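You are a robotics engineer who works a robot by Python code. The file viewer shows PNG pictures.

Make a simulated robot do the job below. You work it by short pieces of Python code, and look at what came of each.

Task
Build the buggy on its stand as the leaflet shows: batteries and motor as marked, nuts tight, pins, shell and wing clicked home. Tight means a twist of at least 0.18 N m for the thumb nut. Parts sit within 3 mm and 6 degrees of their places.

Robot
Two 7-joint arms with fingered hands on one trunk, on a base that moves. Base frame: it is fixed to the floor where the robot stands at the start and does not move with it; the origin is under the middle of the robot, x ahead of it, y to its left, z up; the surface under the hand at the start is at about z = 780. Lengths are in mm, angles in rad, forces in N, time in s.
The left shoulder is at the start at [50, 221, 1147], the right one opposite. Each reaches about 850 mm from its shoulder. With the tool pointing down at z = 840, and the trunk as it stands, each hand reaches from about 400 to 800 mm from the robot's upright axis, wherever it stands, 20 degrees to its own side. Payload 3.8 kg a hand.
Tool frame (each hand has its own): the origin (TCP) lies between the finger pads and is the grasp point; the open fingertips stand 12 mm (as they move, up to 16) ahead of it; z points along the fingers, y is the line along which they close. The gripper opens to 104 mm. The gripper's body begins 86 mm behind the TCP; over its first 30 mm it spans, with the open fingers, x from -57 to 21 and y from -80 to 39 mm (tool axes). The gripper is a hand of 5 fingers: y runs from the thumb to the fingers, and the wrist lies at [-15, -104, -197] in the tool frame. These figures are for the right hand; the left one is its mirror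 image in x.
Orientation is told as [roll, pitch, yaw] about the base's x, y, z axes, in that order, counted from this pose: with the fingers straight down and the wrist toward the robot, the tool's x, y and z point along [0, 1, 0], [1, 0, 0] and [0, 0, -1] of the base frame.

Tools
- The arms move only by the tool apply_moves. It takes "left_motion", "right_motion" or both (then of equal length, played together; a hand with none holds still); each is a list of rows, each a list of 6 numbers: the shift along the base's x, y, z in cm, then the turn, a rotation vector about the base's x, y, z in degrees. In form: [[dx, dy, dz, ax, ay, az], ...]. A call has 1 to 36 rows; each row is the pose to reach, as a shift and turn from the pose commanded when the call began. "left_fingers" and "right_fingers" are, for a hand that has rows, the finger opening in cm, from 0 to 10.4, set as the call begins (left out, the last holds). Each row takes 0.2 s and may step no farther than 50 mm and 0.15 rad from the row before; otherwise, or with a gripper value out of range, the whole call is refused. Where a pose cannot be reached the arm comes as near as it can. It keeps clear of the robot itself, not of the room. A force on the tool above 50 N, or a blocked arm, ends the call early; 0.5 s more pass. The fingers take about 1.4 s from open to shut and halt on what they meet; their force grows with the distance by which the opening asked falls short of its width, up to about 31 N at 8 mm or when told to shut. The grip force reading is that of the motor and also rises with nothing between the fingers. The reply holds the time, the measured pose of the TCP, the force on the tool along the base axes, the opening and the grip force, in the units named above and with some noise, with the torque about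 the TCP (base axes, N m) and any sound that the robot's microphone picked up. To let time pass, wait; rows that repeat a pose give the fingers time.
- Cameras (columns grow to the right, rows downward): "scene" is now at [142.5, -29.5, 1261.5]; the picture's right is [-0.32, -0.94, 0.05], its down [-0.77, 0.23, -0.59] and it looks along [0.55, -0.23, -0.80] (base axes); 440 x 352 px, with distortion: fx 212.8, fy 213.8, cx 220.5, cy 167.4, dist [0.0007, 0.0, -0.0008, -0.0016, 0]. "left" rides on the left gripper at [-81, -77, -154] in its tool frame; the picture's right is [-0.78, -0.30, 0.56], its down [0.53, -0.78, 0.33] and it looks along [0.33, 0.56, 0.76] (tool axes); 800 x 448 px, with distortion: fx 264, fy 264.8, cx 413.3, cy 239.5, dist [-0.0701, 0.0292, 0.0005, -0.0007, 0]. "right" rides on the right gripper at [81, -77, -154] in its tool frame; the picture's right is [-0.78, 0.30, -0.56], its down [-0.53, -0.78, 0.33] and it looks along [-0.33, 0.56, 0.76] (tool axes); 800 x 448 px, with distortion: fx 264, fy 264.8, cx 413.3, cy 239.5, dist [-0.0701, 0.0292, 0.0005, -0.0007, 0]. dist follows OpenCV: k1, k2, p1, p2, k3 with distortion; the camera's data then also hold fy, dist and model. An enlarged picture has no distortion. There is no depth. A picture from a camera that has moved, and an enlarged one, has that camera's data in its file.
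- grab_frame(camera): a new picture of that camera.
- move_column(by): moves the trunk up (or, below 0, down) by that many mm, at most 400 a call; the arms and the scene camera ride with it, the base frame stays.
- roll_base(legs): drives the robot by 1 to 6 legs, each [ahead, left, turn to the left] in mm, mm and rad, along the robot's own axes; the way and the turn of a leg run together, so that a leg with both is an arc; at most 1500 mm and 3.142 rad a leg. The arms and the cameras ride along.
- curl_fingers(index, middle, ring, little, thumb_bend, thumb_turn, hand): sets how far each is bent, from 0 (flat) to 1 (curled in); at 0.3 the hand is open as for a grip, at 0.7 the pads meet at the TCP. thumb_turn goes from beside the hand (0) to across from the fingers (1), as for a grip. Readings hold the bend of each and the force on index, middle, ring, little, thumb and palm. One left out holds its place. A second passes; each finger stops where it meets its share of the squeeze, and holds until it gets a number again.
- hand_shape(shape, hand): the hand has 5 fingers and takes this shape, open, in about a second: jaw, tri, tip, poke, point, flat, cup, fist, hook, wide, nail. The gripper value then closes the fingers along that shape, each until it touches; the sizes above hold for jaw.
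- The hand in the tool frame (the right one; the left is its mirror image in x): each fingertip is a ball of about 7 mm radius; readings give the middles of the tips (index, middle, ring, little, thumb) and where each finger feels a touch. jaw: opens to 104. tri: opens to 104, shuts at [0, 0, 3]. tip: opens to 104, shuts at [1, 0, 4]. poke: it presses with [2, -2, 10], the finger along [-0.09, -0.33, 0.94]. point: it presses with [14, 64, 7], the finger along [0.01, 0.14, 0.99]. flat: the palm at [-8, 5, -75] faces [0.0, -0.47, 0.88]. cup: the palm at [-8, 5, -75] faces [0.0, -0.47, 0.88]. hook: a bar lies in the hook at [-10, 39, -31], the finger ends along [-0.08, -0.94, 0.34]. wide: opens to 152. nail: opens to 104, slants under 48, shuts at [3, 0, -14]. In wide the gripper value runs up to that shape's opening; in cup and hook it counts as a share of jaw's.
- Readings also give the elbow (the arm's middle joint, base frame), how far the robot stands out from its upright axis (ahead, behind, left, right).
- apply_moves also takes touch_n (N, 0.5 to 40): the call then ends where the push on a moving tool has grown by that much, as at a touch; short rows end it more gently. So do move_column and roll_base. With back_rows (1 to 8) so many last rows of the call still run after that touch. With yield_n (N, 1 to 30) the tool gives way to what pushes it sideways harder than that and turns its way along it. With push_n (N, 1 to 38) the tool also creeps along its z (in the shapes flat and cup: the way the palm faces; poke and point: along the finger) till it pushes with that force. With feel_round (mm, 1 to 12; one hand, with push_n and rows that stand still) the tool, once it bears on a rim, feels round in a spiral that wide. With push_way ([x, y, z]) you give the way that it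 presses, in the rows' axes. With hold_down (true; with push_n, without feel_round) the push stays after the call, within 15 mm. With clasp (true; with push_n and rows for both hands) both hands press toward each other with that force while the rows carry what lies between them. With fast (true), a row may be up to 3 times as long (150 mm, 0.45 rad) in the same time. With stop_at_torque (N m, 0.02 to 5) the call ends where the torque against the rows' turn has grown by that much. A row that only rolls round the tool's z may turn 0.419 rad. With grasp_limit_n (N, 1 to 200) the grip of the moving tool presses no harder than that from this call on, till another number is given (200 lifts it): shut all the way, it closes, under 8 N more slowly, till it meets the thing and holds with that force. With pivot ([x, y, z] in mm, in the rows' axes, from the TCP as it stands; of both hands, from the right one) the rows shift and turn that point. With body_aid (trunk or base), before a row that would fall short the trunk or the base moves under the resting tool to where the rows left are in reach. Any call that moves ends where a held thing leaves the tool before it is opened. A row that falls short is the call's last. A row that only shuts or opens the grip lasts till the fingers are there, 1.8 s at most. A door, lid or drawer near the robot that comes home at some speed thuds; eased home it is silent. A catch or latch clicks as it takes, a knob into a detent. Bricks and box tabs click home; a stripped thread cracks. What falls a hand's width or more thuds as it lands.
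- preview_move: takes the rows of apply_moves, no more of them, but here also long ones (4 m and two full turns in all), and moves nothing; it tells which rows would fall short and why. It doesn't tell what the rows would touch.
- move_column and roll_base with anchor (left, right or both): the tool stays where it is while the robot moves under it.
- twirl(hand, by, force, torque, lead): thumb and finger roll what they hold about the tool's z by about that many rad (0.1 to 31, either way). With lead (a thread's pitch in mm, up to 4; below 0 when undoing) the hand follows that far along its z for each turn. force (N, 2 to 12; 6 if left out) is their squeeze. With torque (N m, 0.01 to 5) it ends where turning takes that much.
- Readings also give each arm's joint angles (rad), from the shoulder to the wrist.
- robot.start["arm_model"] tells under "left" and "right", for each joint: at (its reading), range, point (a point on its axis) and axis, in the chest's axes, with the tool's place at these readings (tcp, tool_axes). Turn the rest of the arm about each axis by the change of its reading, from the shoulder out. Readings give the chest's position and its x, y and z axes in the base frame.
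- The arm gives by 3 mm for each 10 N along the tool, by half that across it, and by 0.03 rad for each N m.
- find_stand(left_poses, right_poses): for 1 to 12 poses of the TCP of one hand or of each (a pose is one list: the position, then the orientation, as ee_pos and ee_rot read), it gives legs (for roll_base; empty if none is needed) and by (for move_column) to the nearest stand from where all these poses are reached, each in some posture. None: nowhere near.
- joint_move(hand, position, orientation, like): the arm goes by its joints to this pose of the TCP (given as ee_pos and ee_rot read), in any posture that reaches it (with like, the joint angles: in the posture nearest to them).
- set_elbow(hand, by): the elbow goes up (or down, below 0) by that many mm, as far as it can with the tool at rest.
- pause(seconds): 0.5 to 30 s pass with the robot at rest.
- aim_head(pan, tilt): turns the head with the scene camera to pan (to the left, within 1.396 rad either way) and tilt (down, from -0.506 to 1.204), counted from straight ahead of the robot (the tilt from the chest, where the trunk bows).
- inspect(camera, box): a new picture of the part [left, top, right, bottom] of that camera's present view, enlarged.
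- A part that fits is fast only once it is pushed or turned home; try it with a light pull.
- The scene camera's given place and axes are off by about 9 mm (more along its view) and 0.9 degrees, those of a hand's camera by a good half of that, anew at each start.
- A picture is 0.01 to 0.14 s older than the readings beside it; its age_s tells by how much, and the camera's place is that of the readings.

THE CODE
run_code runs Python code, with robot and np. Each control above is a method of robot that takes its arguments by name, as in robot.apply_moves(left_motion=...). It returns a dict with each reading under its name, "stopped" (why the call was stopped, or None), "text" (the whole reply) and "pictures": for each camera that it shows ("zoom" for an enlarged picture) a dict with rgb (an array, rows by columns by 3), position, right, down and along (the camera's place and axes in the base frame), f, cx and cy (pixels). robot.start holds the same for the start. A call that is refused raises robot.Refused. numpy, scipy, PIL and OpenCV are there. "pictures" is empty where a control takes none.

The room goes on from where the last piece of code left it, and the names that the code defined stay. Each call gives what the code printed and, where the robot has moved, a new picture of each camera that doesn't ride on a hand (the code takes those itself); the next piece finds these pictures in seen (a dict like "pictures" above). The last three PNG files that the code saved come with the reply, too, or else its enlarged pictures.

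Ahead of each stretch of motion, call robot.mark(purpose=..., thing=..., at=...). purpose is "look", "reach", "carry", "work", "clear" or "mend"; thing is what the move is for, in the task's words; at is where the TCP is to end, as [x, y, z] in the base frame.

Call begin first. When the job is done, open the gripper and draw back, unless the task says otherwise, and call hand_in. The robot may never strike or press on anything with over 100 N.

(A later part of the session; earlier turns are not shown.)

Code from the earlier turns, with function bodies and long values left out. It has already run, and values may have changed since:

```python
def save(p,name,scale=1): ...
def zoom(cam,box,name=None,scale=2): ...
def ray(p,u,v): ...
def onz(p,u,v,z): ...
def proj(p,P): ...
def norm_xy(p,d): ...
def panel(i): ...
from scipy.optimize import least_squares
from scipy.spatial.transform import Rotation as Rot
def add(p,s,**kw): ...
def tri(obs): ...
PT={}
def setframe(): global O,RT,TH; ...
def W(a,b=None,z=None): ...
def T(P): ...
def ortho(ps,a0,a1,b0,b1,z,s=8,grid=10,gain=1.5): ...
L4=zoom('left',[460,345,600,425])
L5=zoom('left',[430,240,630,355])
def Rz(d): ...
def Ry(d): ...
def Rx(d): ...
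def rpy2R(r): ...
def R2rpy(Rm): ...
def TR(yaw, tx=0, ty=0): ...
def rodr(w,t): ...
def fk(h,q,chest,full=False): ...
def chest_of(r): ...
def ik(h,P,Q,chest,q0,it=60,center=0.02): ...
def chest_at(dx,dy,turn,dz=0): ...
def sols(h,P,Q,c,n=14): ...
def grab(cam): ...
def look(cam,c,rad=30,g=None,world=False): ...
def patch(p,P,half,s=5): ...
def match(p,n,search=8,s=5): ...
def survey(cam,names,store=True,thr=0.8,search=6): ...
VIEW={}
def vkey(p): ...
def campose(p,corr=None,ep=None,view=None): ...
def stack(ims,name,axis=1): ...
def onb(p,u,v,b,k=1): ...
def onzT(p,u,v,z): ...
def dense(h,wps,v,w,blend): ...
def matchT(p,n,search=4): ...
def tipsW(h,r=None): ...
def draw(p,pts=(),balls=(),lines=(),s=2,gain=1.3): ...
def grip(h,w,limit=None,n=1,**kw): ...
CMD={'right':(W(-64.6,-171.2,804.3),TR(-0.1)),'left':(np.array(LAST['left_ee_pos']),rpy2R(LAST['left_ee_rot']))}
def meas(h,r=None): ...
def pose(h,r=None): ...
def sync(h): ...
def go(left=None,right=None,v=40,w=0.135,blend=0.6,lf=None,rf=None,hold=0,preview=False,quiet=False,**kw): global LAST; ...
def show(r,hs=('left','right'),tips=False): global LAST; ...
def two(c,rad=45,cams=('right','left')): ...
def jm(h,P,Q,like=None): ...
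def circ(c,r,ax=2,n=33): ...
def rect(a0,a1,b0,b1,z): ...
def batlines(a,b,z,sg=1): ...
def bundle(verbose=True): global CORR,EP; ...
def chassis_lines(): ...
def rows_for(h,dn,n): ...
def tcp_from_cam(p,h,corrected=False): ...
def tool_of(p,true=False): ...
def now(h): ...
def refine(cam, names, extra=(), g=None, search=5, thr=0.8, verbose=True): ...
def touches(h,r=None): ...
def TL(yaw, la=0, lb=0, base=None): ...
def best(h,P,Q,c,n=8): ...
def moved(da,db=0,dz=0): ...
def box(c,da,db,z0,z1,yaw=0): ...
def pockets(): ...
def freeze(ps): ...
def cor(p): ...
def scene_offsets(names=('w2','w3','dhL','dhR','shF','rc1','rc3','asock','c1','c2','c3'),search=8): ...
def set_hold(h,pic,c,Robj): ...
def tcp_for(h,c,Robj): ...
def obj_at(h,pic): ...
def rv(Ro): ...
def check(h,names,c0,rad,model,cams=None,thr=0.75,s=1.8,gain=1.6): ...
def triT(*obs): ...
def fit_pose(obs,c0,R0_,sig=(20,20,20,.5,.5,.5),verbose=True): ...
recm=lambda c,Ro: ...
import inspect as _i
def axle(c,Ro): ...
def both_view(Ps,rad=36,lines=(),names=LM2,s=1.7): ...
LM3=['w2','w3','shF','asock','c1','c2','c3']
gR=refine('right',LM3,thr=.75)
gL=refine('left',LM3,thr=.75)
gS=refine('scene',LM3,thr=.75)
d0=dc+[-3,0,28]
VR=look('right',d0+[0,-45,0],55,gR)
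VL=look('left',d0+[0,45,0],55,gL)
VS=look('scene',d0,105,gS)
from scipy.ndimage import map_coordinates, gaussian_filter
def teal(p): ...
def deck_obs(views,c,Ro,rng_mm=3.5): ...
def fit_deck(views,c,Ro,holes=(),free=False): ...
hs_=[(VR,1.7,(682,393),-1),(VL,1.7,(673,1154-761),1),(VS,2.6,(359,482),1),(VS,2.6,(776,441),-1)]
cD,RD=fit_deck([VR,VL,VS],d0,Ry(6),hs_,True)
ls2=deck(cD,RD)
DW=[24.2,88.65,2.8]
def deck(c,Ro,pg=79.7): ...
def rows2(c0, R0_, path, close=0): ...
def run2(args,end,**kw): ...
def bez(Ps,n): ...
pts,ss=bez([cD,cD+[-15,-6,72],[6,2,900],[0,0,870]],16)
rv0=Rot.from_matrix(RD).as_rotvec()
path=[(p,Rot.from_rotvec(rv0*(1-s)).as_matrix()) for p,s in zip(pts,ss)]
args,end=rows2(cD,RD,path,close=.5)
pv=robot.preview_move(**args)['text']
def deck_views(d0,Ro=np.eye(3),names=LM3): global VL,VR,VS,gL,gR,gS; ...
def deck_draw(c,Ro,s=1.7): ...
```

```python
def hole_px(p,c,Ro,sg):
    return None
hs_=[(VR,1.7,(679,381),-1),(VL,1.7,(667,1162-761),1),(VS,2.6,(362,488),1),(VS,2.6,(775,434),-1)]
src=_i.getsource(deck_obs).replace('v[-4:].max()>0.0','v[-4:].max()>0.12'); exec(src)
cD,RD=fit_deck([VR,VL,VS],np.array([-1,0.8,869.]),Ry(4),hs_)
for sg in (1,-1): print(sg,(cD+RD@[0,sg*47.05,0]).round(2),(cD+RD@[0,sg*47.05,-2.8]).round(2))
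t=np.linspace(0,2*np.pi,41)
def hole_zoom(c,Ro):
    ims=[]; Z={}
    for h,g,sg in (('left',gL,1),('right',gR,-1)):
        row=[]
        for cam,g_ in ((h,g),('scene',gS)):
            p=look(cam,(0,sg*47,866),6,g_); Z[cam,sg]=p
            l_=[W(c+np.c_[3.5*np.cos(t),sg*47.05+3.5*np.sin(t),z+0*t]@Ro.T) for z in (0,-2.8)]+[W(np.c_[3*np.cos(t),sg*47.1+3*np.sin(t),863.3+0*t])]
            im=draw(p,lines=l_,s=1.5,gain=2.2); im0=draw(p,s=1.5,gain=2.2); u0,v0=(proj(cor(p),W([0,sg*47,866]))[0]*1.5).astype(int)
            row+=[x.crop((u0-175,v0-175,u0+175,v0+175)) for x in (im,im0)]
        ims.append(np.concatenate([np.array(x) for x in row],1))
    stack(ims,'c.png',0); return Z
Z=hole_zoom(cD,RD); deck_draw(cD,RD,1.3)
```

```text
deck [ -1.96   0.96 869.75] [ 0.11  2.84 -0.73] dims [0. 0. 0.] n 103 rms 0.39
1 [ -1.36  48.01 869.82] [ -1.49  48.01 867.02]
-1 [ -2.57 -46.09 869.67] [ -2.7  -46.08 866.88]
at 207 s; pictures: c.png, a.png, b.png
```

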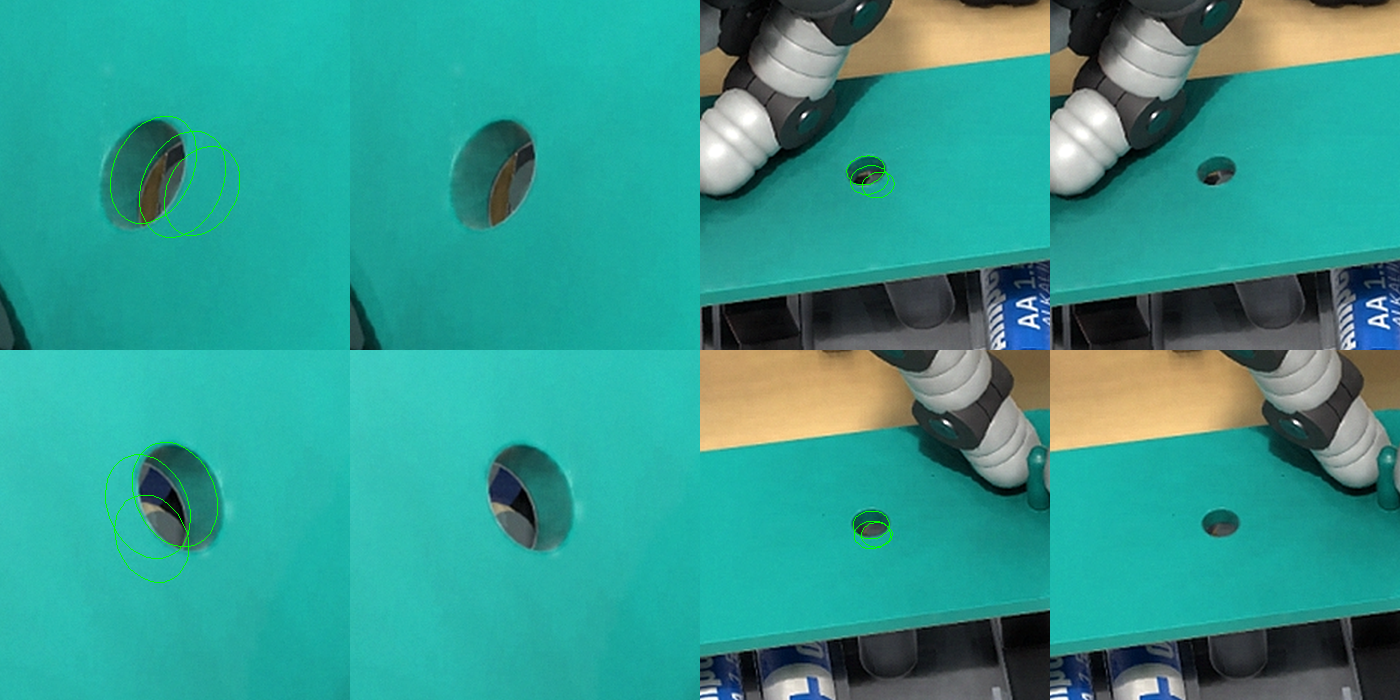

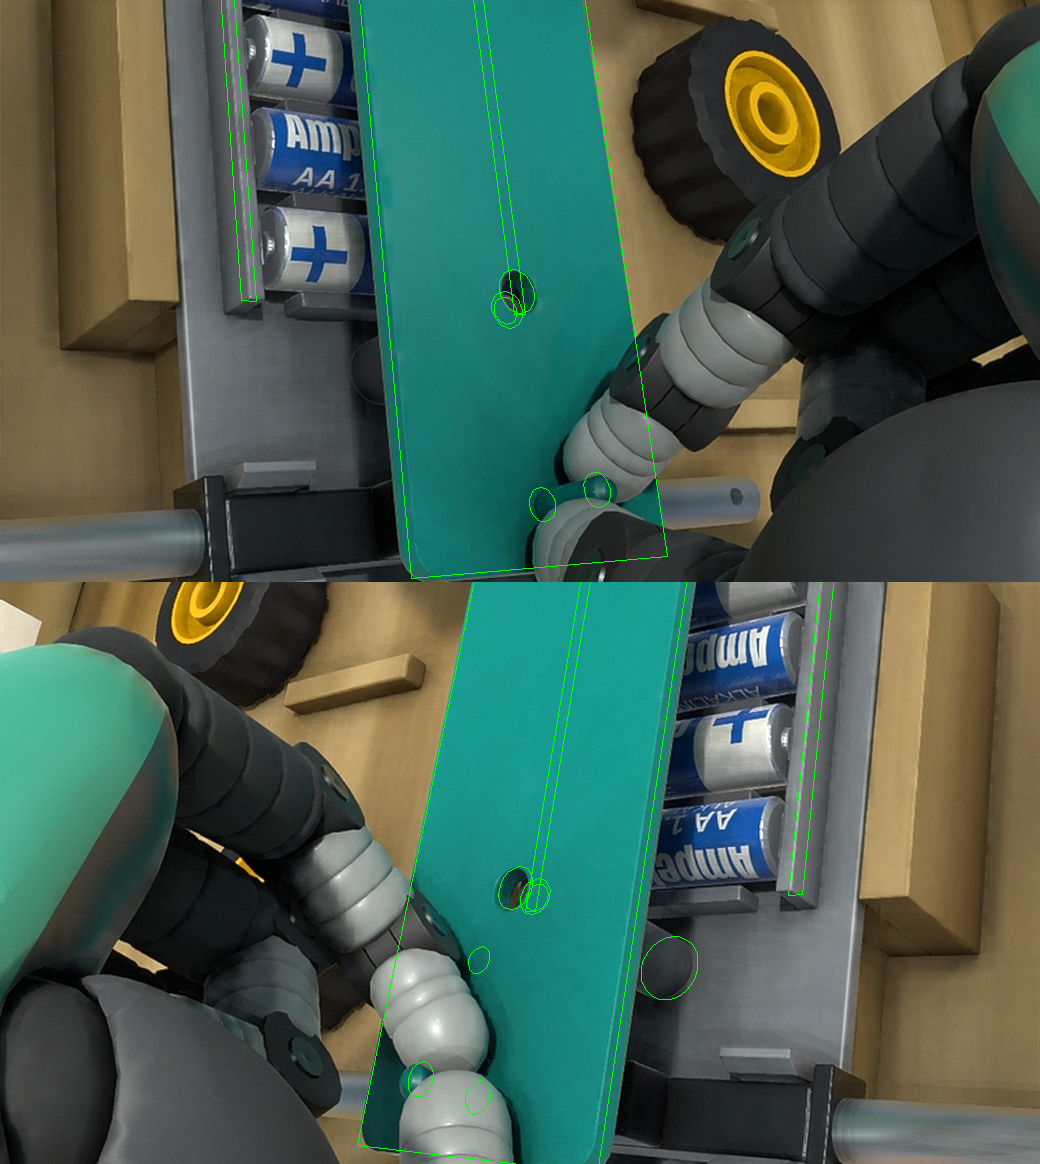

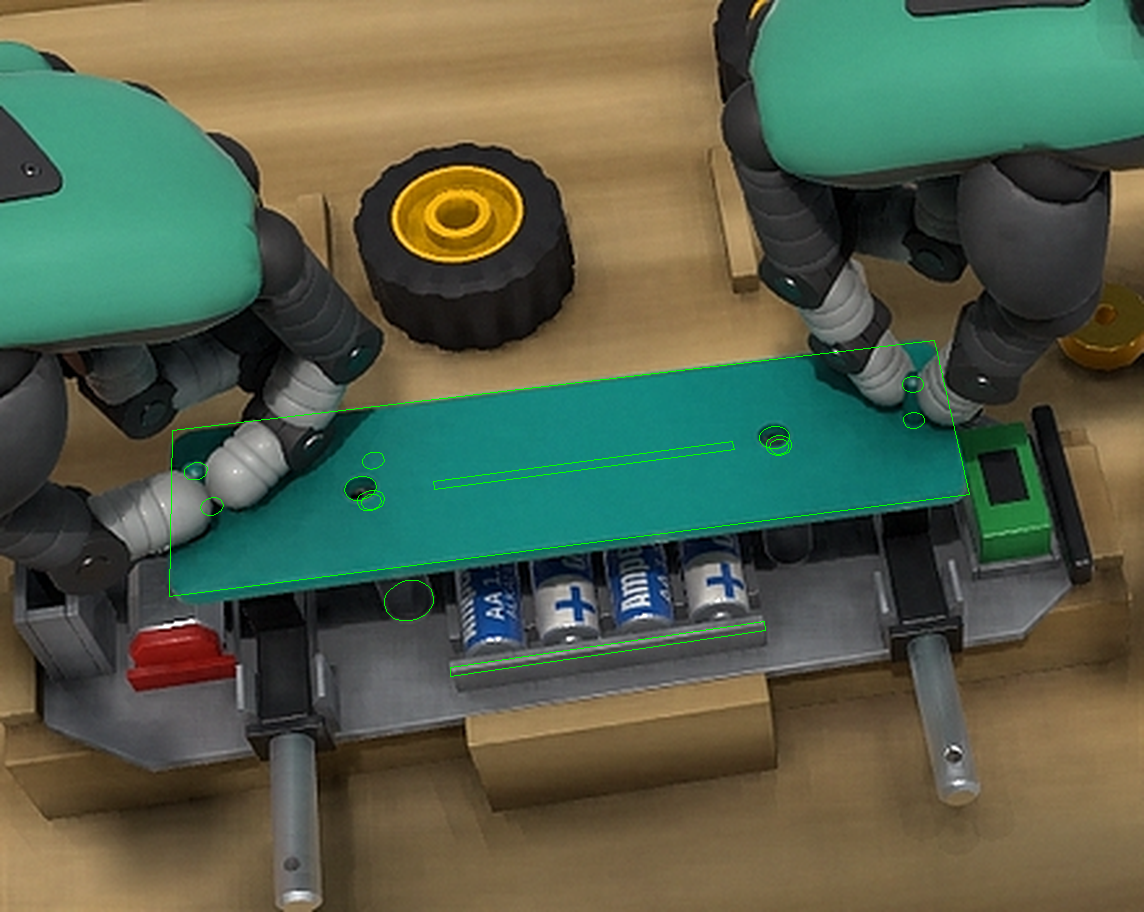

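```python
DW=[24.0,88.65,3.6]
c0=cD+[0,0,.8]; c1=np.array([0,0,c0[2]-2.3]); rv0=Rot.from_matrix(RD).as_rotvec()
path=[(c0+(c1-c0)*s,Rot.from_rotvec(rv0*(1-s)).as_matrix()) for s in (.4,.8,1)]
args,end=rows2(c0,RD,path); r=run2(args,end); print(touches('left'),touches('right'))
deck_views(np.array([0,0,868.]))
def hole_zoom(c,Ro):
    ims=[]; Z={}
    for h,g,sg in (('left',gL,1),('right',gR,-1)):
        row=[]
        for cam,g_,k in ((h,g,2),('scene',gS,5)):
            p=look(cam,(0,sg*47,866),6,g_); Z[cam,sg]=p
            l_=[W(c+np.c_[3.5*np.cos(t),sg*47.05+3.5*np.sin(t),z+0*t]@Ro.T) for z in (0,-DW[2])]+[W(np.c_[3*np.cos(t),sg*47.1+3*np.sin(t),863.3+0*t])]
            im=draw(p,lines=l_,s=k,gain=2.2); im0=draw(p,s=k,gain=2.2); u0,v0=(proj(cor(p),W([0,sg*47,866]))[0]*k).astype(int)
            row+=[x.crop((u0-175,v0-175,u0+175,v0+175)) for x in (im,im0)]
        ims.append(np.concatenate([np.array(x) for x in row],1))
    stack(ims,'c.png',0); return Z
Z=hole_zoom(c1,np.eye(3))
cD,RD=fit_deck([VR,VL,VS],c1,np.eye(3))
```

```text
t 208.1 stopped: None
left T [  3.   78.4 861.8] yaw -56.9 z [ 0.146 -0.001 -0.989] F [-0.   0.1 -0.6] M [ 0.01  0.   -0.02] w 0.1 gf 8.6 ff [7.7, 0.0, 0.0, 0.1, 7.2, 0.1]
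   q [ 0.9   1.01 -1.04  2.21  0.96 -0.95  0.1 ] el [-249.  452. 1034.] tips [-4.2, 4.8, -14.0] [-3.4, -8.5, -14.6]
right T [ -0.5 -81.8 882.5] yaw 59.4 z [ 0.149 -0.002 -0.989] F [-0.5  0.5 -1.2] M [0.01 0.01 0.01] w 2.5 gf 3.8 ff [3.5, 0.0, 0.0, 0.0, 3.8, 0.0]
   q [ 1.21  1.04 -1.31  2.22  1.06 -0.87  0.13] el [-232. -463. 1079.] tips [1.2, 7.9, 4.0] [1.1, -7.9, 3.2]
  > left_touch: [[-1.7, 1.0, -10.7], -, -, -, [-1.0, -4.3, -11.8]]
  > right_touch: [[3.4, 3.4, 3.1], -, -, -, [2.7, -3.7, 4.9]]
[[-1.7, 1.0, -10.7], None, None, None, [-1.0, -4.3, -11.8]] [[3.4, 3.4, 3.1], None, None, None, [2.7, -3.7, 4.9]]
right marks ['w2', 'shF', 'c2'] corr [ 0.49 -0.36 -0.51] [-1.7 -2.4  0.9] res 0.62 true tcp [  0.4 -81.2 882.8]
left marks ['w3', 'c2'] corr [-0.5   0.76  0.34] [0.1 1.6 2.5] res 0.1 true tcp [  4.4  80.2 862.4]
scene marks ['w2', 'c2'] corr [-0.2  -0.69  0.67] [-0.3 -0.   1.2] res 0.15  
deck [  0.17   0.44 867.62] [-1.1   1.01 -1.04] dims [0. 0. 0.] n 107 rms 0.21
at 208 s; pictures: scene, c.png
```

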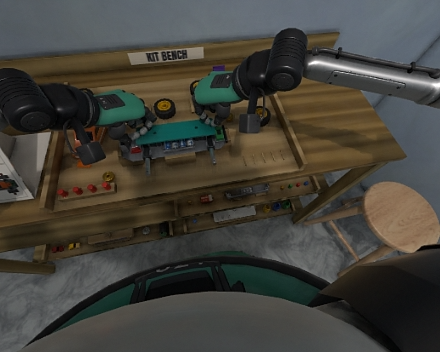

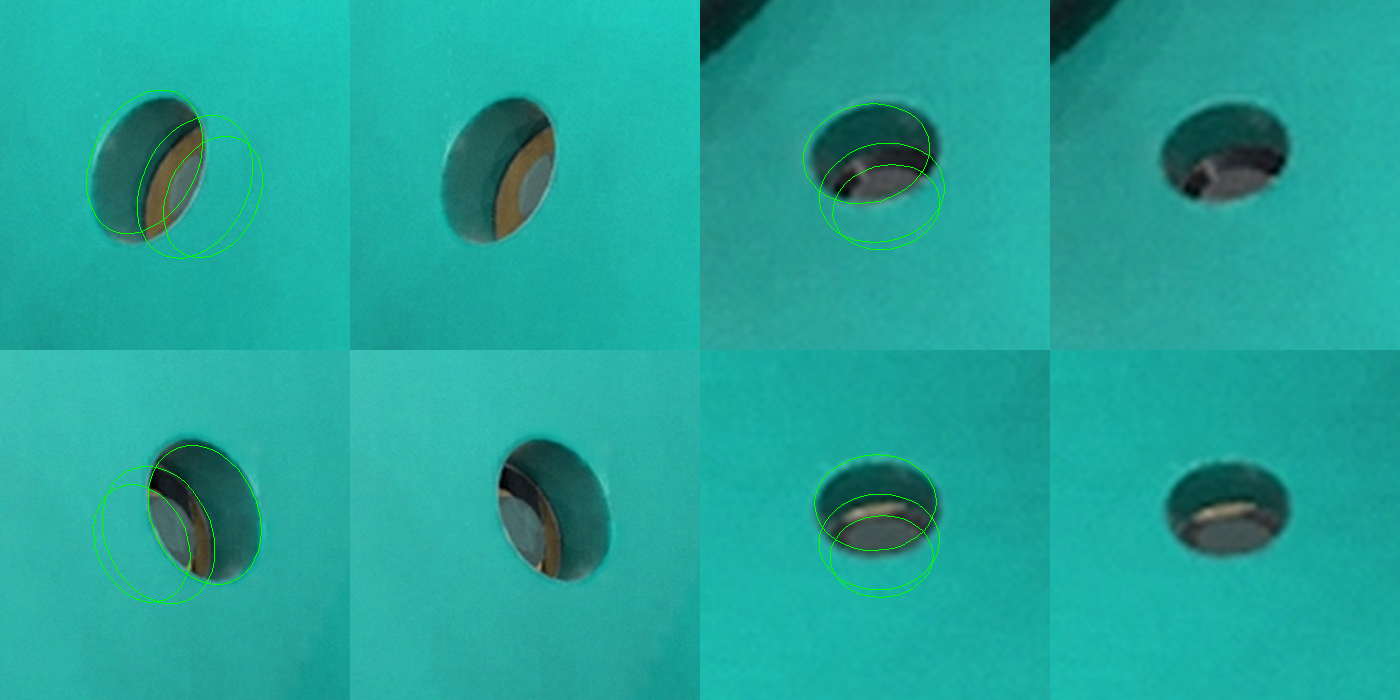

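```python
robot.mark(purpose='carry',thing='deck',at=W([0,-81,864]).tolist())
path=[(c1+[0,0,-d],np.eye(3)) for d in (1.5,3,4.5,6.5,9,12,15,17,18.5,19.5,20.5)]
args,end=rows2(c1,np.eye(3),path); r=run2(args,end,touch_n=3.5); print(touches('left'),touches('right'))
deck_views(np.array([0,0,852.]))
cD,RD=fit_deck([VR,VL,VS],c1+[0,0,meas('right')[0][2]-882.5],np.eye(3)); deck_draw(cD,RD,1.3)
```

```text
t 210.8 stopped: stopped in row 11 (left hand): the force on the tool changed by as much as was asked; the commanded pose now lies on the row's line, as far along as the tool got
left T [  3.1  79.2 845.5] yaw -56.9 z [ 0.146 -0.001 -0.989] F [-0.1  0.2  1.1] M [ 0.01 -0.01 -0.01] w 0.0 gf 9.0 ff [8.2, 0.0, 0.0, 0.0, 7.8, 0.0]
   q [ 0.87  1.   -1.05  2.19  0.92 -0.92  0.09] el [-254.  450. 1028.] tips [-4.2, 4.8, -14.0] [-3.1, -9.4, -16.0]
right T [  0.4 -82.2 863.4] yaw 59.4 z [ 0.149 -0.002 -0.989] F [ 0.4 -0.5  0.9] M [ 0.01  0.   -0.05] w 2.8 gf 3.4 ff [3.4, 0.0, 0.1, 0.0, 3.9, 0.0]
   q [ 1.18  1.04 -1.33  2.19  1.02 -0.84  0.13] el [-236. -461. 1072.] tips [2.6, 6.6, 3.7] [1.1, -7.9, 3.2]
  > left_touch: [[-1.8, 1.0, -10.1], -, -, -, [-1.2, -3.8, -12.1]]
  > right_touch: [[3.4, 3.4, 2.3], -, -, -, [3.1, -2.4, 4.0]]
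  > stopped in row 11 (left hand): the force on the tool changed by as much as was asked; the commanded pose now lies on the row's line, as far along as the tool got
[[-1.8, 1.0, -10.1], None, None, None, [-1.2, -3.8, -12.1]] [[3.4, 3.4, 2.3], None, None, None, [3.1, -2.4, 4.0]]
right marks ['w2', 'shF', 'c2'] corr [ 0.9  -0.96 -1.57] [-0.6 -2.3  1.2] res 0.83 true tcp [  1.  -81.8 864.9]
left marks ['w3', 'c2'] corr [-1.58 -0.17  0.11] [1.3 0.4 2.1] res 0.1 true tcp [  4.4  79.4 846.5]
scene marks ['w2', 'c2'] corr [-1.43 -0.26  0.03] [-2.7 -1.3 12.1] res 0.22  
deck [ -0.46   1.3  851.95] [-1.11  0.28 -1.6 ] dims [0. 0. 0.] n 113 rms 0.39
at 211 s; pictures: scene, a.png, b.png
```

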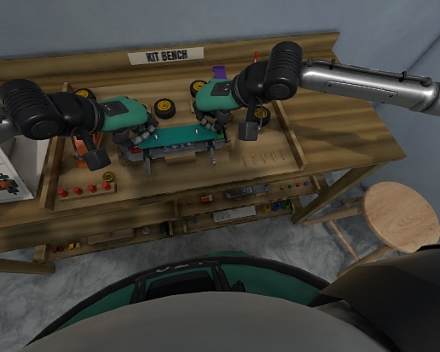

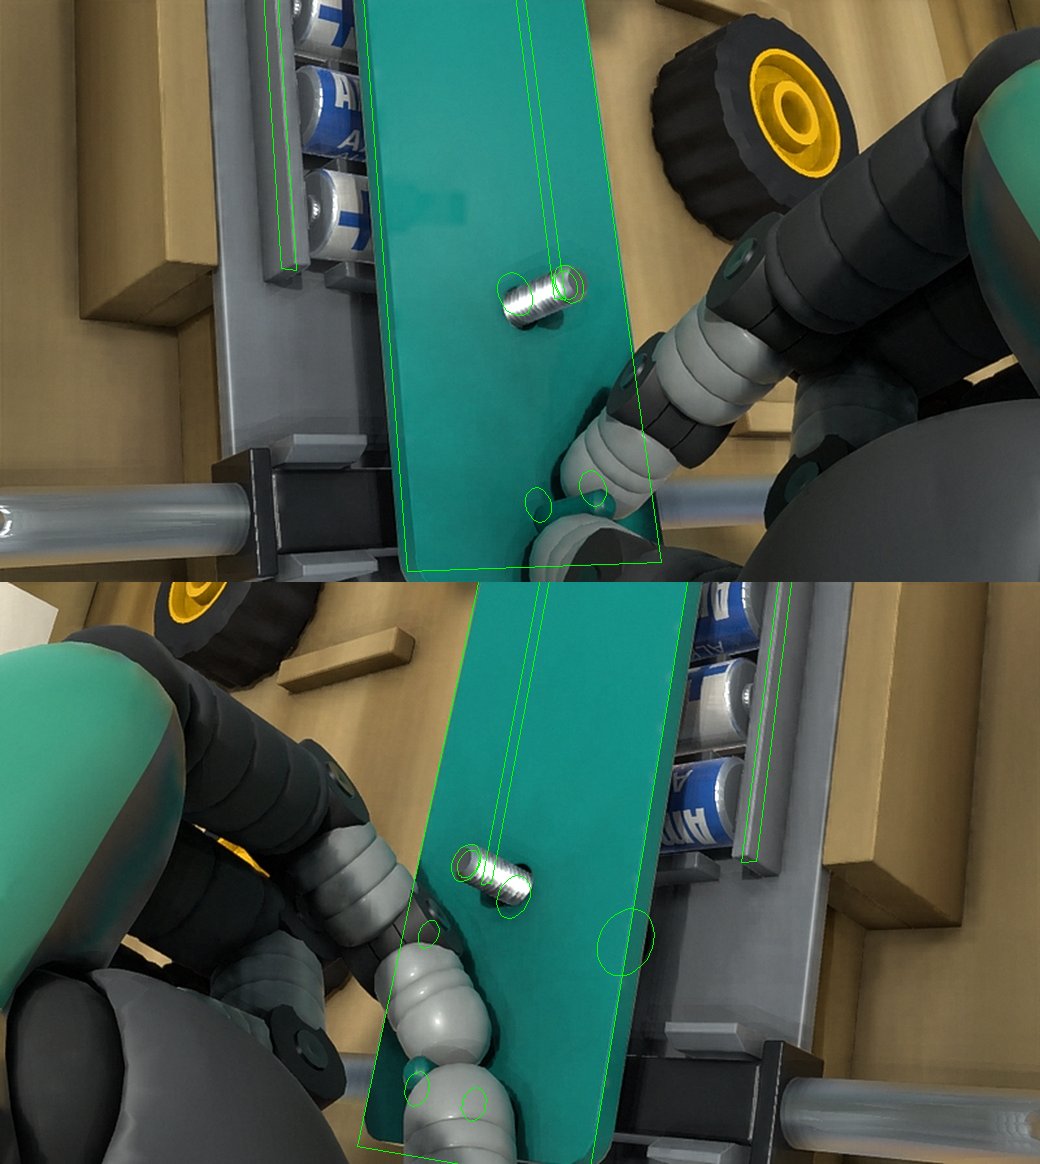

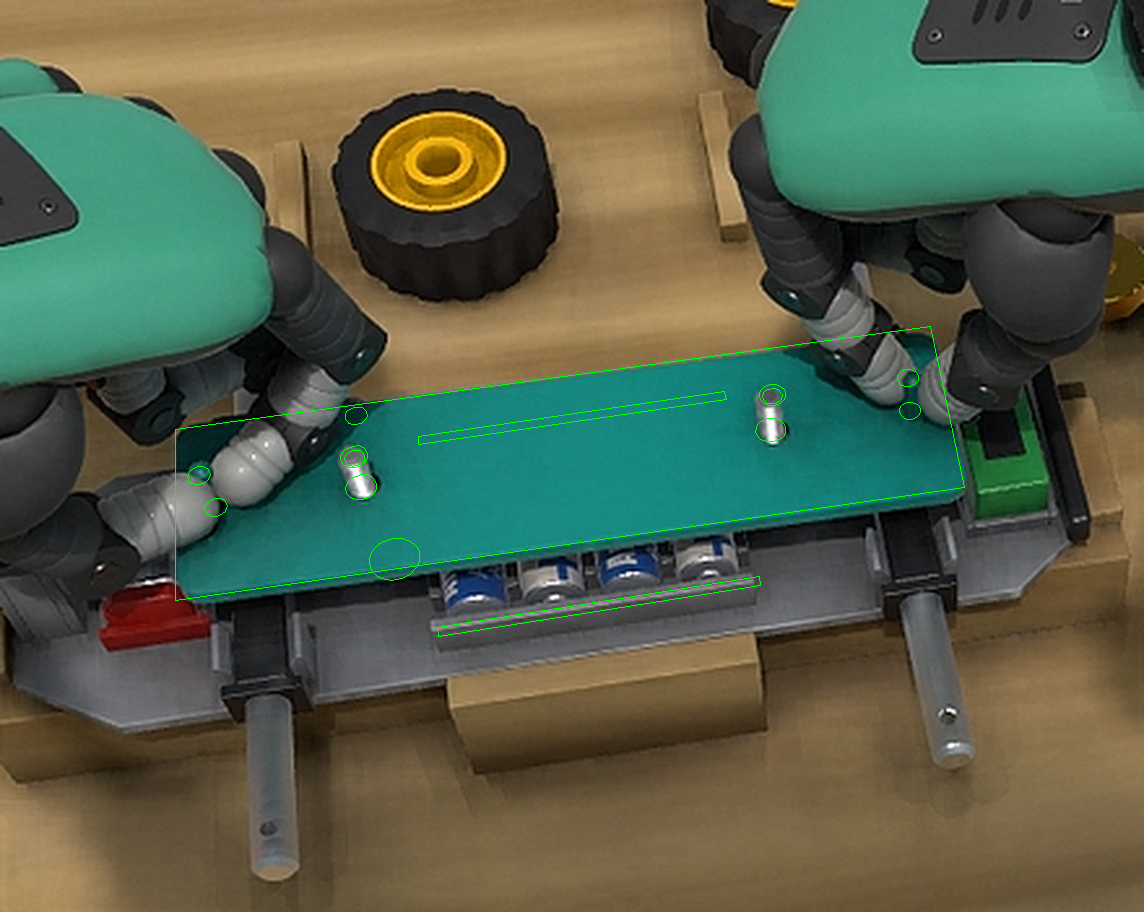

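```python
gS=grab('scene'); VIEW.pop(vkey(gS),None)
gL=refine('left',LM3,thr=.75)
Pn,Qn=tool_of(gL,True); cH=T(Pn+Qn@[12,0,-35])
H1=look('scene',cH,60,gS); H2=look('right',cH,50); H3=look('left',cH,55,gL)
stack([draw(p,s=1.7,gain=1.8) for p in (H2,H3)],'a.png',0); draw(H1,s=2.6,gain=1.8).save('b.png')
N1=look('left',(-45,175,800),70,gL); N2=look('scene',(-45,175,800),75,gS)
ortho([N2],-120,50,110,280,800,s=5.5,grid=10,gain=1.6).save('c.png')
```

```text
left marks ['w3', 'c2'] corr [-1.67 -0.05 -0.06] [1.6 0.5 2.7] res 0.11 true tcp [  4.3  79.6 846.7]
Traceback (most recent call last):
  File "code110", line 4, in <module>
    H1=look('scene',cH,60,gS); H2=look('right',cH,50); H3=look('left',cH,55,gL)
  File "code18", line 5, in look
    g=g or grab(cam); q=cor(g); P=np.array(c,float) if world else W(c)
                        ~~~^^^
  File "code65", line 11, in cor
    else: o,Rm=campose(p)
               ~~~~~~~^^^
  File "code19", line 14, in campose
    c=(corr or CORR)[p['cam']]+(view or VIEW)[vkey(p)]; ep=EP if ep is None else ep
                               ~~~~~~~~~~~~~~^^^^^^^^^
KeyError: ('scene', 1, (np.float64(90.7), np.float64(-47.3), np.float64(1256.2)), (np.float64(0.3943), np.float64(-0.2585), np.float64(-0.8819)))
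at 211 s; pictures: 994_zoom.png, 995_zoom.png, 996_zoom.png
```

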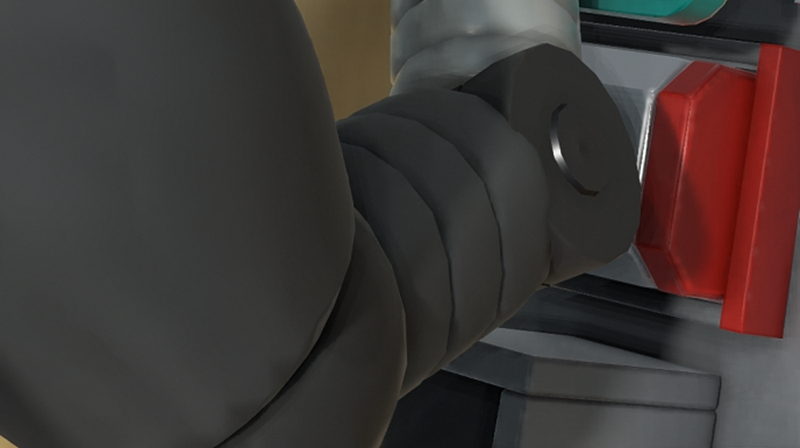

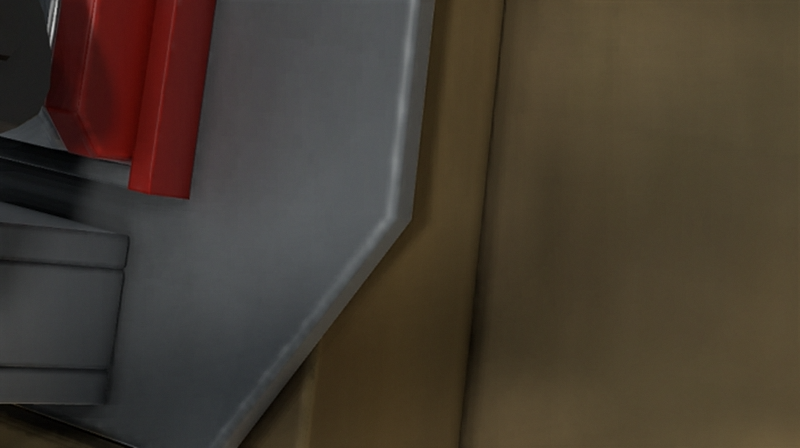

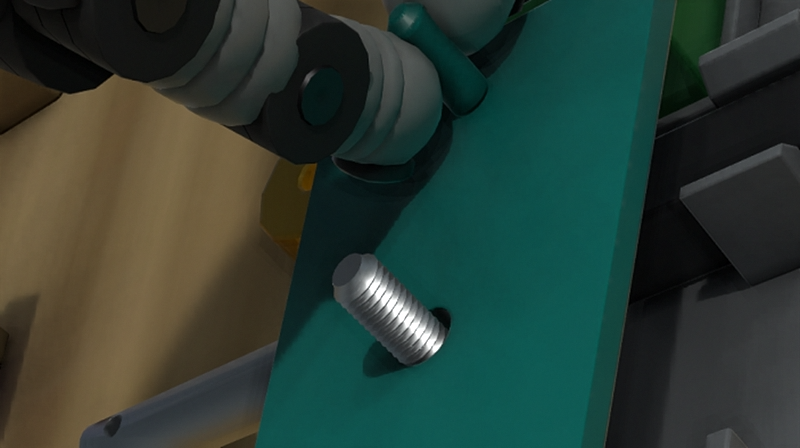

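```python
VIEW[vkey(gS)]=np.zeros(6)
H1=look('scene',cH,60,gS); H2=look('right',cH,50); H3=look('left',cH,55,gL)
stack([draw(p,s=1.7,gain=1.8) for p in (H2,H3)],'a.png',0); draw(H1,s=2.6,gain=1.8).save('b.png')
print([n for n in ('L1','L2','L3','L4','L5','L6') if n in globals()])
for n in ('L1','L2','L3','L4','L5','L6'):
    p=globals()[n]; print(n,T(p['position']).round(),proj(cor(p),W([-54,172,800])).round())
```

```text
['L1', 'L2', 'L3', 'L4', 'L5', 'L6']
L1 [ -26.   98. 1283.] [[ -6. 484.]]
L2 [ -26.   98. 1283.] [[-479.  486.]]
L3 [ -26.   98. 1283.] [[161. 736.]]
L4 [ -26.   98. 1283.] [[487. 166.]]
L5 [ -26.   98. 1283.] [[462. 518.]]
L6 [ -26.   98. 1283.] [[614. 951.]]
at 211 s; pictures: a.png, b.png
```

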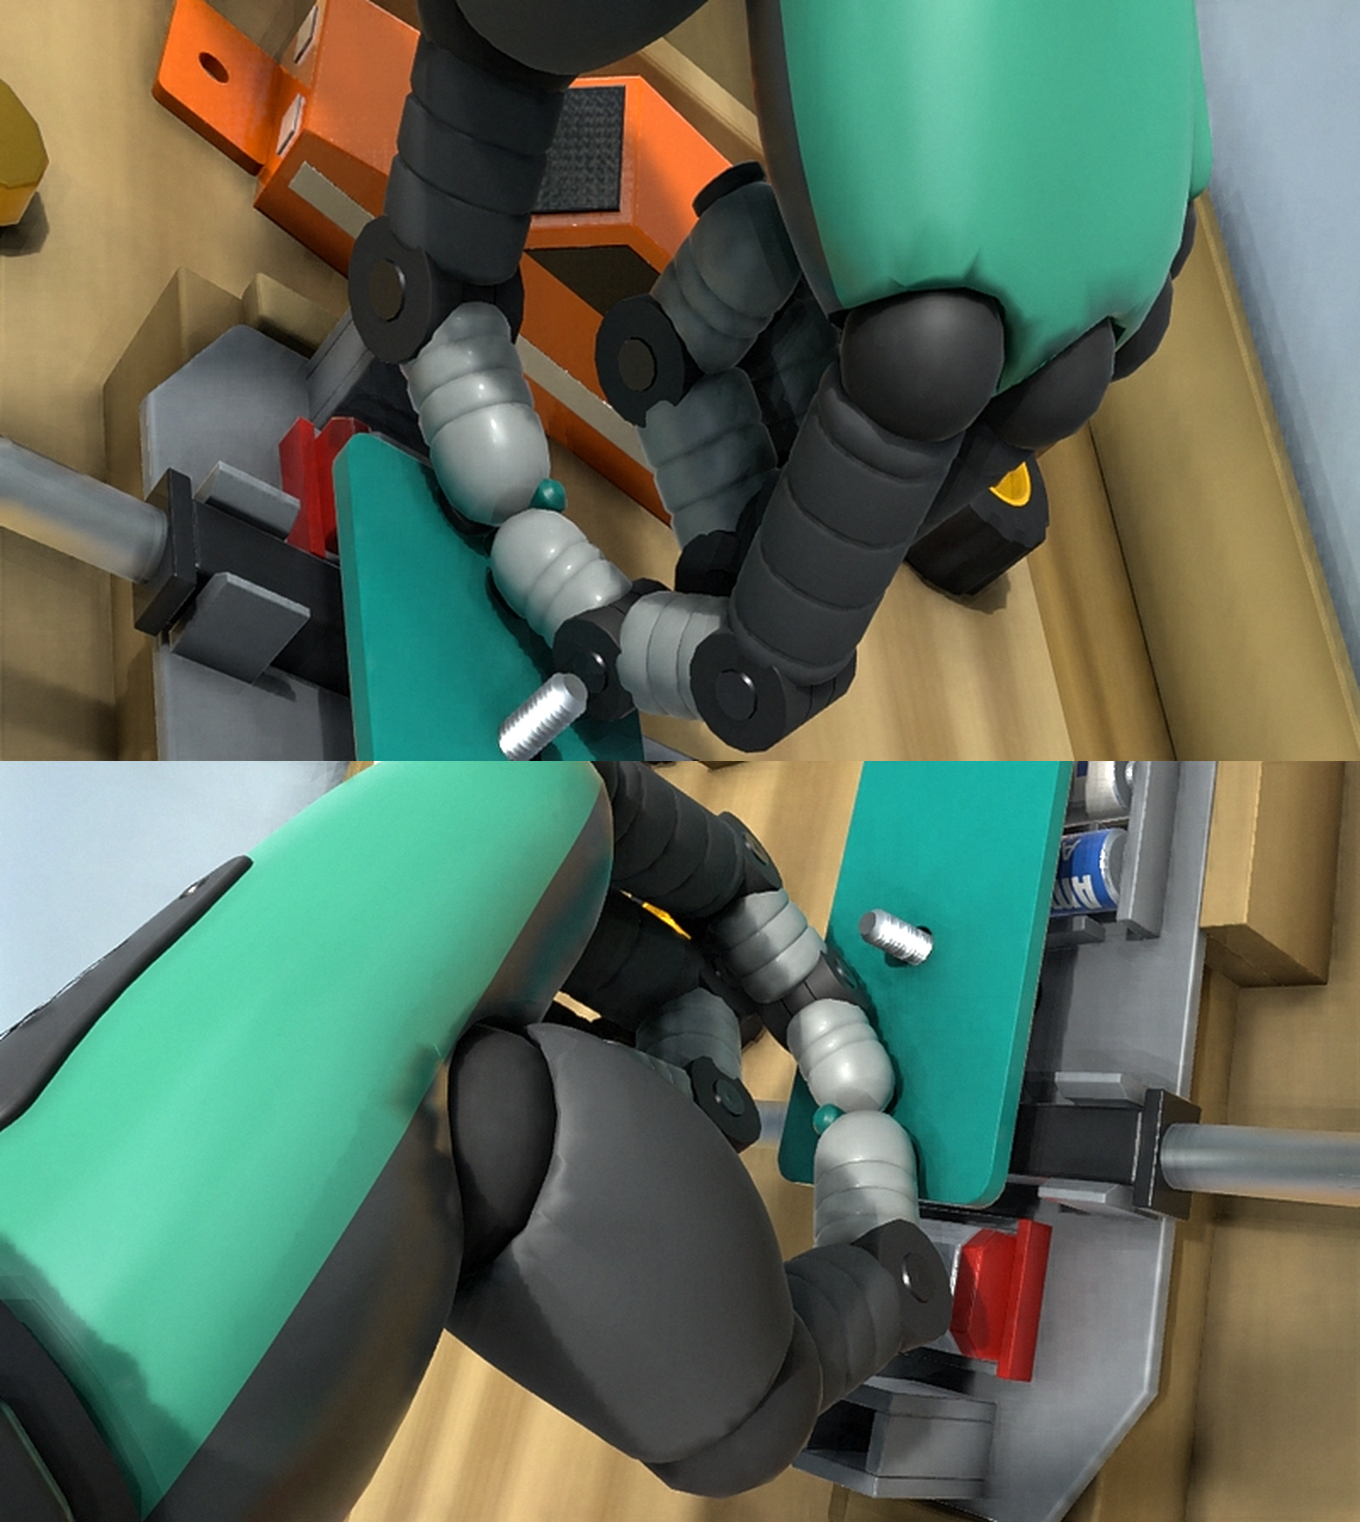

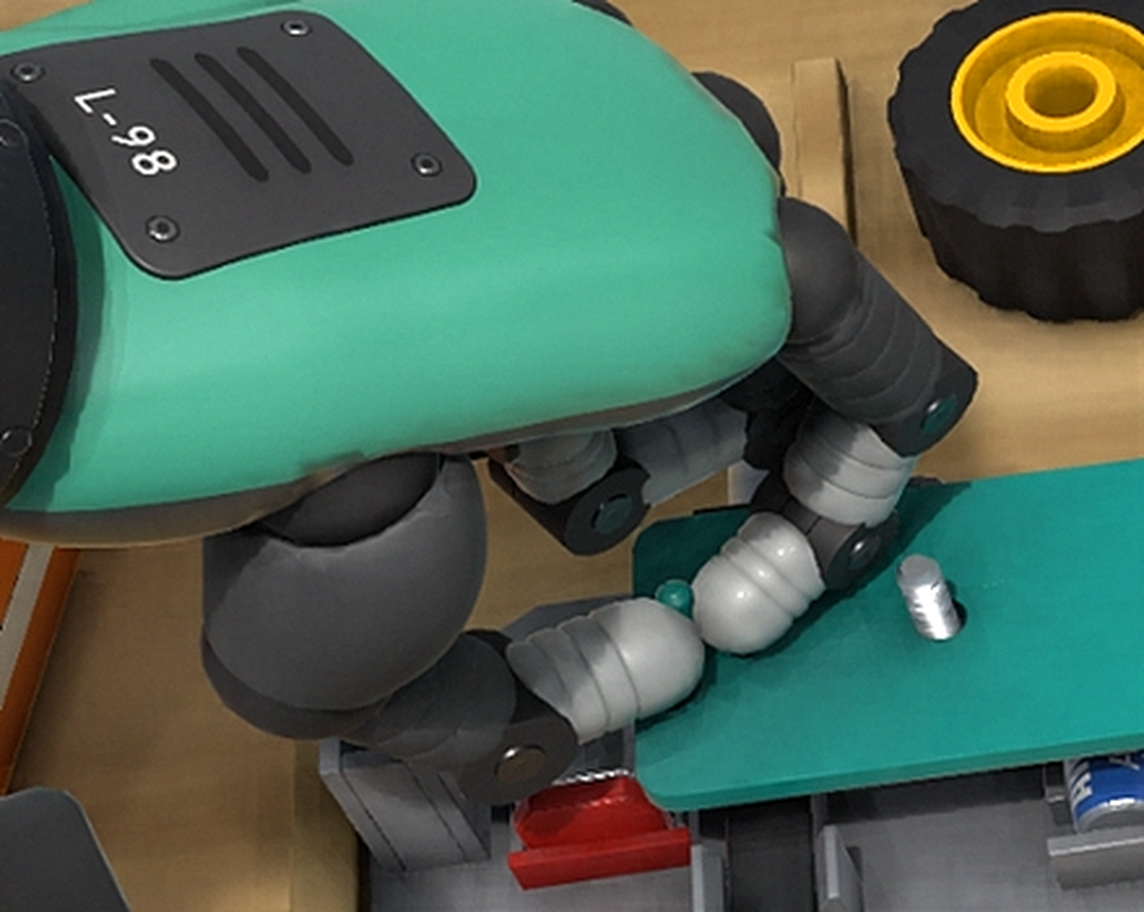

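```python
J={'thIP':[(H2,1.7,385,290),(H3,1.7,915,511),(H1,2.6,520,765)],
'ixDIP':[(H2,1.7,592,662),(H3,1.7,843,207),(H1,2.6,860,552)],
'ixPIP':[(H2,1.7,735,693),(H3,1.7,757,89),(H1,2.6,938,416)],
'miDIP':[(H2,1.7,636,364),(H3,1.7,727,336),(H1,2.6,611,514)],
'thtip':[(H2,1.7,492,468),(H3,1.7,865,398),(H1,2.6,645,658)],
'ixtip':[(H2,1.7,538,555),(H3,1.7,850,305),(H1,2.6,745,602)],
'pegtop':[(H2,1.7,550,492),(H3,1.7,823,360),(H1,2.6,672,593)],
'stud':[(H2,1.7,573,691),(H3,1.7,872,165),(H1,2.6,920,574)]}
for n,o in J.items():
    X=triT(*o); print(n,X.round(1),'tool',(Qn.T@(W(X)-Pn)).round(1))
ortho([L4,L5],-120,50,100,280,800,s=6,grid=10,gain=1.6).save('c.png')
```

```text
thIP [-23.4  99.5 863.8] tool [-10.  -30.4 -20.9]
ixDIP [  4.7  54.2 863.1] tool [-11.6  22.7 -16.2]
ixPIP [ 11.1  39.5 881.1] tool [-12.2  39.9 -33.2]
miDIP [ -2.1  81.  885.7] tool [  0.2  -1.6 -39.6]
thtip [ -5.2  84.3 859.3] tool [ -3.8  -8.2 -13.9]
ixtip [ -0.4  70.3 861.7] tool [ -7.2   6.3 -15.5]
pegtop [  0.9  79.5 864.1] tool [ -0.8  -0.5 -17.7]
stud [ -0.2  46.9 863.2] tool [-19.6  26.2 -17.1]
at 211 s; pictures: c.png
```

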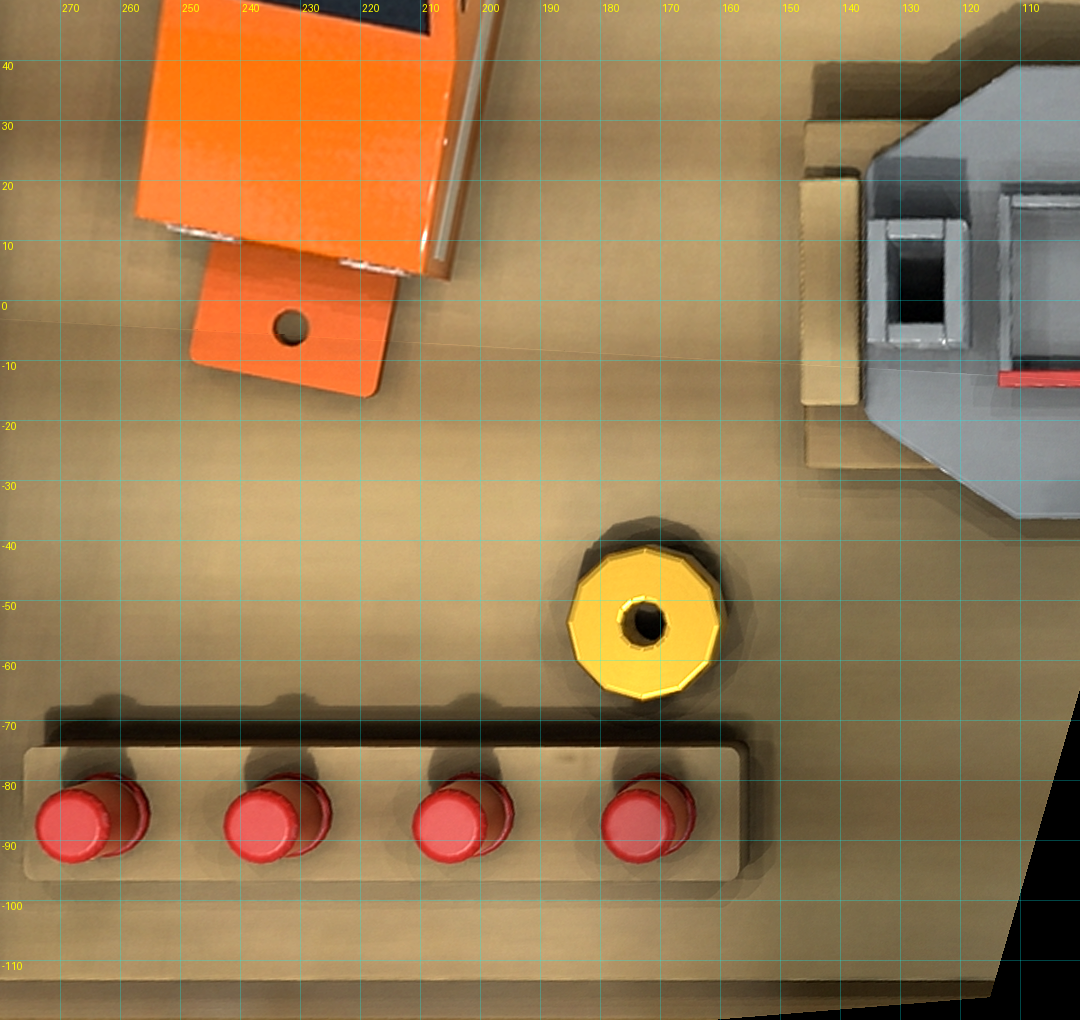

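```python
robot.mark(purpose='clear',thing='deck',at=W([22,-102,895]).tolist())
sync('left'); sync('right'); Pr,Qr=pose('right'); Pl,Ql=pose('left')
r=go(left=[(Pl+[0,0,1],Ql,1),(Pl+[-1,0,9],Ql,8),(Pl+[-4,3,26],Ql,16),((-24,118,882),TL(-66,-4),25)],
     right=[(Pr+[0,0,1],Qr,1),(Pr+[-1,0,9],Qr,8),(Pr+[-1,-2,25],Qr,16),((24,-104,897),TL(50,-4),20)],lf=15,rf=15)
N1=T(PT['nut1']); N2=T(PT['nut2'])
QN1=TL(-83); QN2=TL(30)
def nail_tcp(h,c,Q,off=None):
    off=np.array([-3.0 if h=='left' else 3.0,0,-14.2]) if off is None else np.array(off)
    return T(W(c)-Q@off)
Pn1=nail_tcp('left',[N1[0],N1[1],798.8],QN1); Pn2=nail_tcp('right',[N2[0],N2[1],798.6],QN2); print(Pn1,Pn2)
wl=[((-44,160,865),TL(-79),25),(Pn1+[0,0,50],QN1,20),(Pn1+[0,0,24],QN1,12)]
wr=[((66,-140,862),TL(35),30),(Pn2+[0,0,45],QN2,20),(Pn2+[0,0,20],QN2,12)]
go(left=wl+[(Pn1,QN1)],right=wr+[(Pn2,QN2)],preview=True)
p=look('scene',(0,0,840),130); draw(p,s=2.6,gain=1.6).save('b.png')
```

```text
t 213.7 stopped: None
left T [-25.5 119.2 883. ] yaw -66.0 z [ 0.073 -0.002 -0.997] F [-0.4  0.3  0.4] M [ 0.01 -0.02  0.  ] w 16.7 gf 0.1 ff [0.0, 0.1, 0.0, 0.1, 0.1, 0.1]
   q [ 0.92  1.17 -0.98  2.24  1.33 -0.95 -0.22] el [-272.  476. 1068.] tips [-2.9, 15.4, -14.0] [-1.3, -16.3, -13.9]
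right T [  25.  -103.6  896.9] yaw 50.1 z [ 0.068  0.    -0.998] F [-0.3 -0.7  0. ] M [ 0.   -0.01  0.04] w 16.6 gf 0.1 ff [0.0, 0.0, 0.0, 0.1, 0.0, 0.0]
   q [ 1.24  1.04 -1.26  2.14  1.14 -0.94  0.22] el [-230. -463. 1081.] tips [1.0, 14.5, 3.9] [0.1, -14.6, 2.6]
[-50.75765218 172.66295707 784.6       ] [  80.46871638 -150.470849    784.4       ]
9 rows; every row is in reach
left fingertips at the last pose, as now bent (base frame): [[384.0, 41.0, 799.0], [398.0, 57.0, 832.0], [415.0, 57.0, 840.0], [426.0, 57.0, 847.0], [391.0, 71.0, 799.0]]
right fingertips at the last pose, as now bent (base frame): [[428.0, -289.0, 781.0], [412.0, -302.0, 832.0], [412.0, -319.0, 840.0], [412.0, -330.0, 847.0], [399.0, -296.0, 782.0]]
at 214 s; pictures: scene, b.png
```

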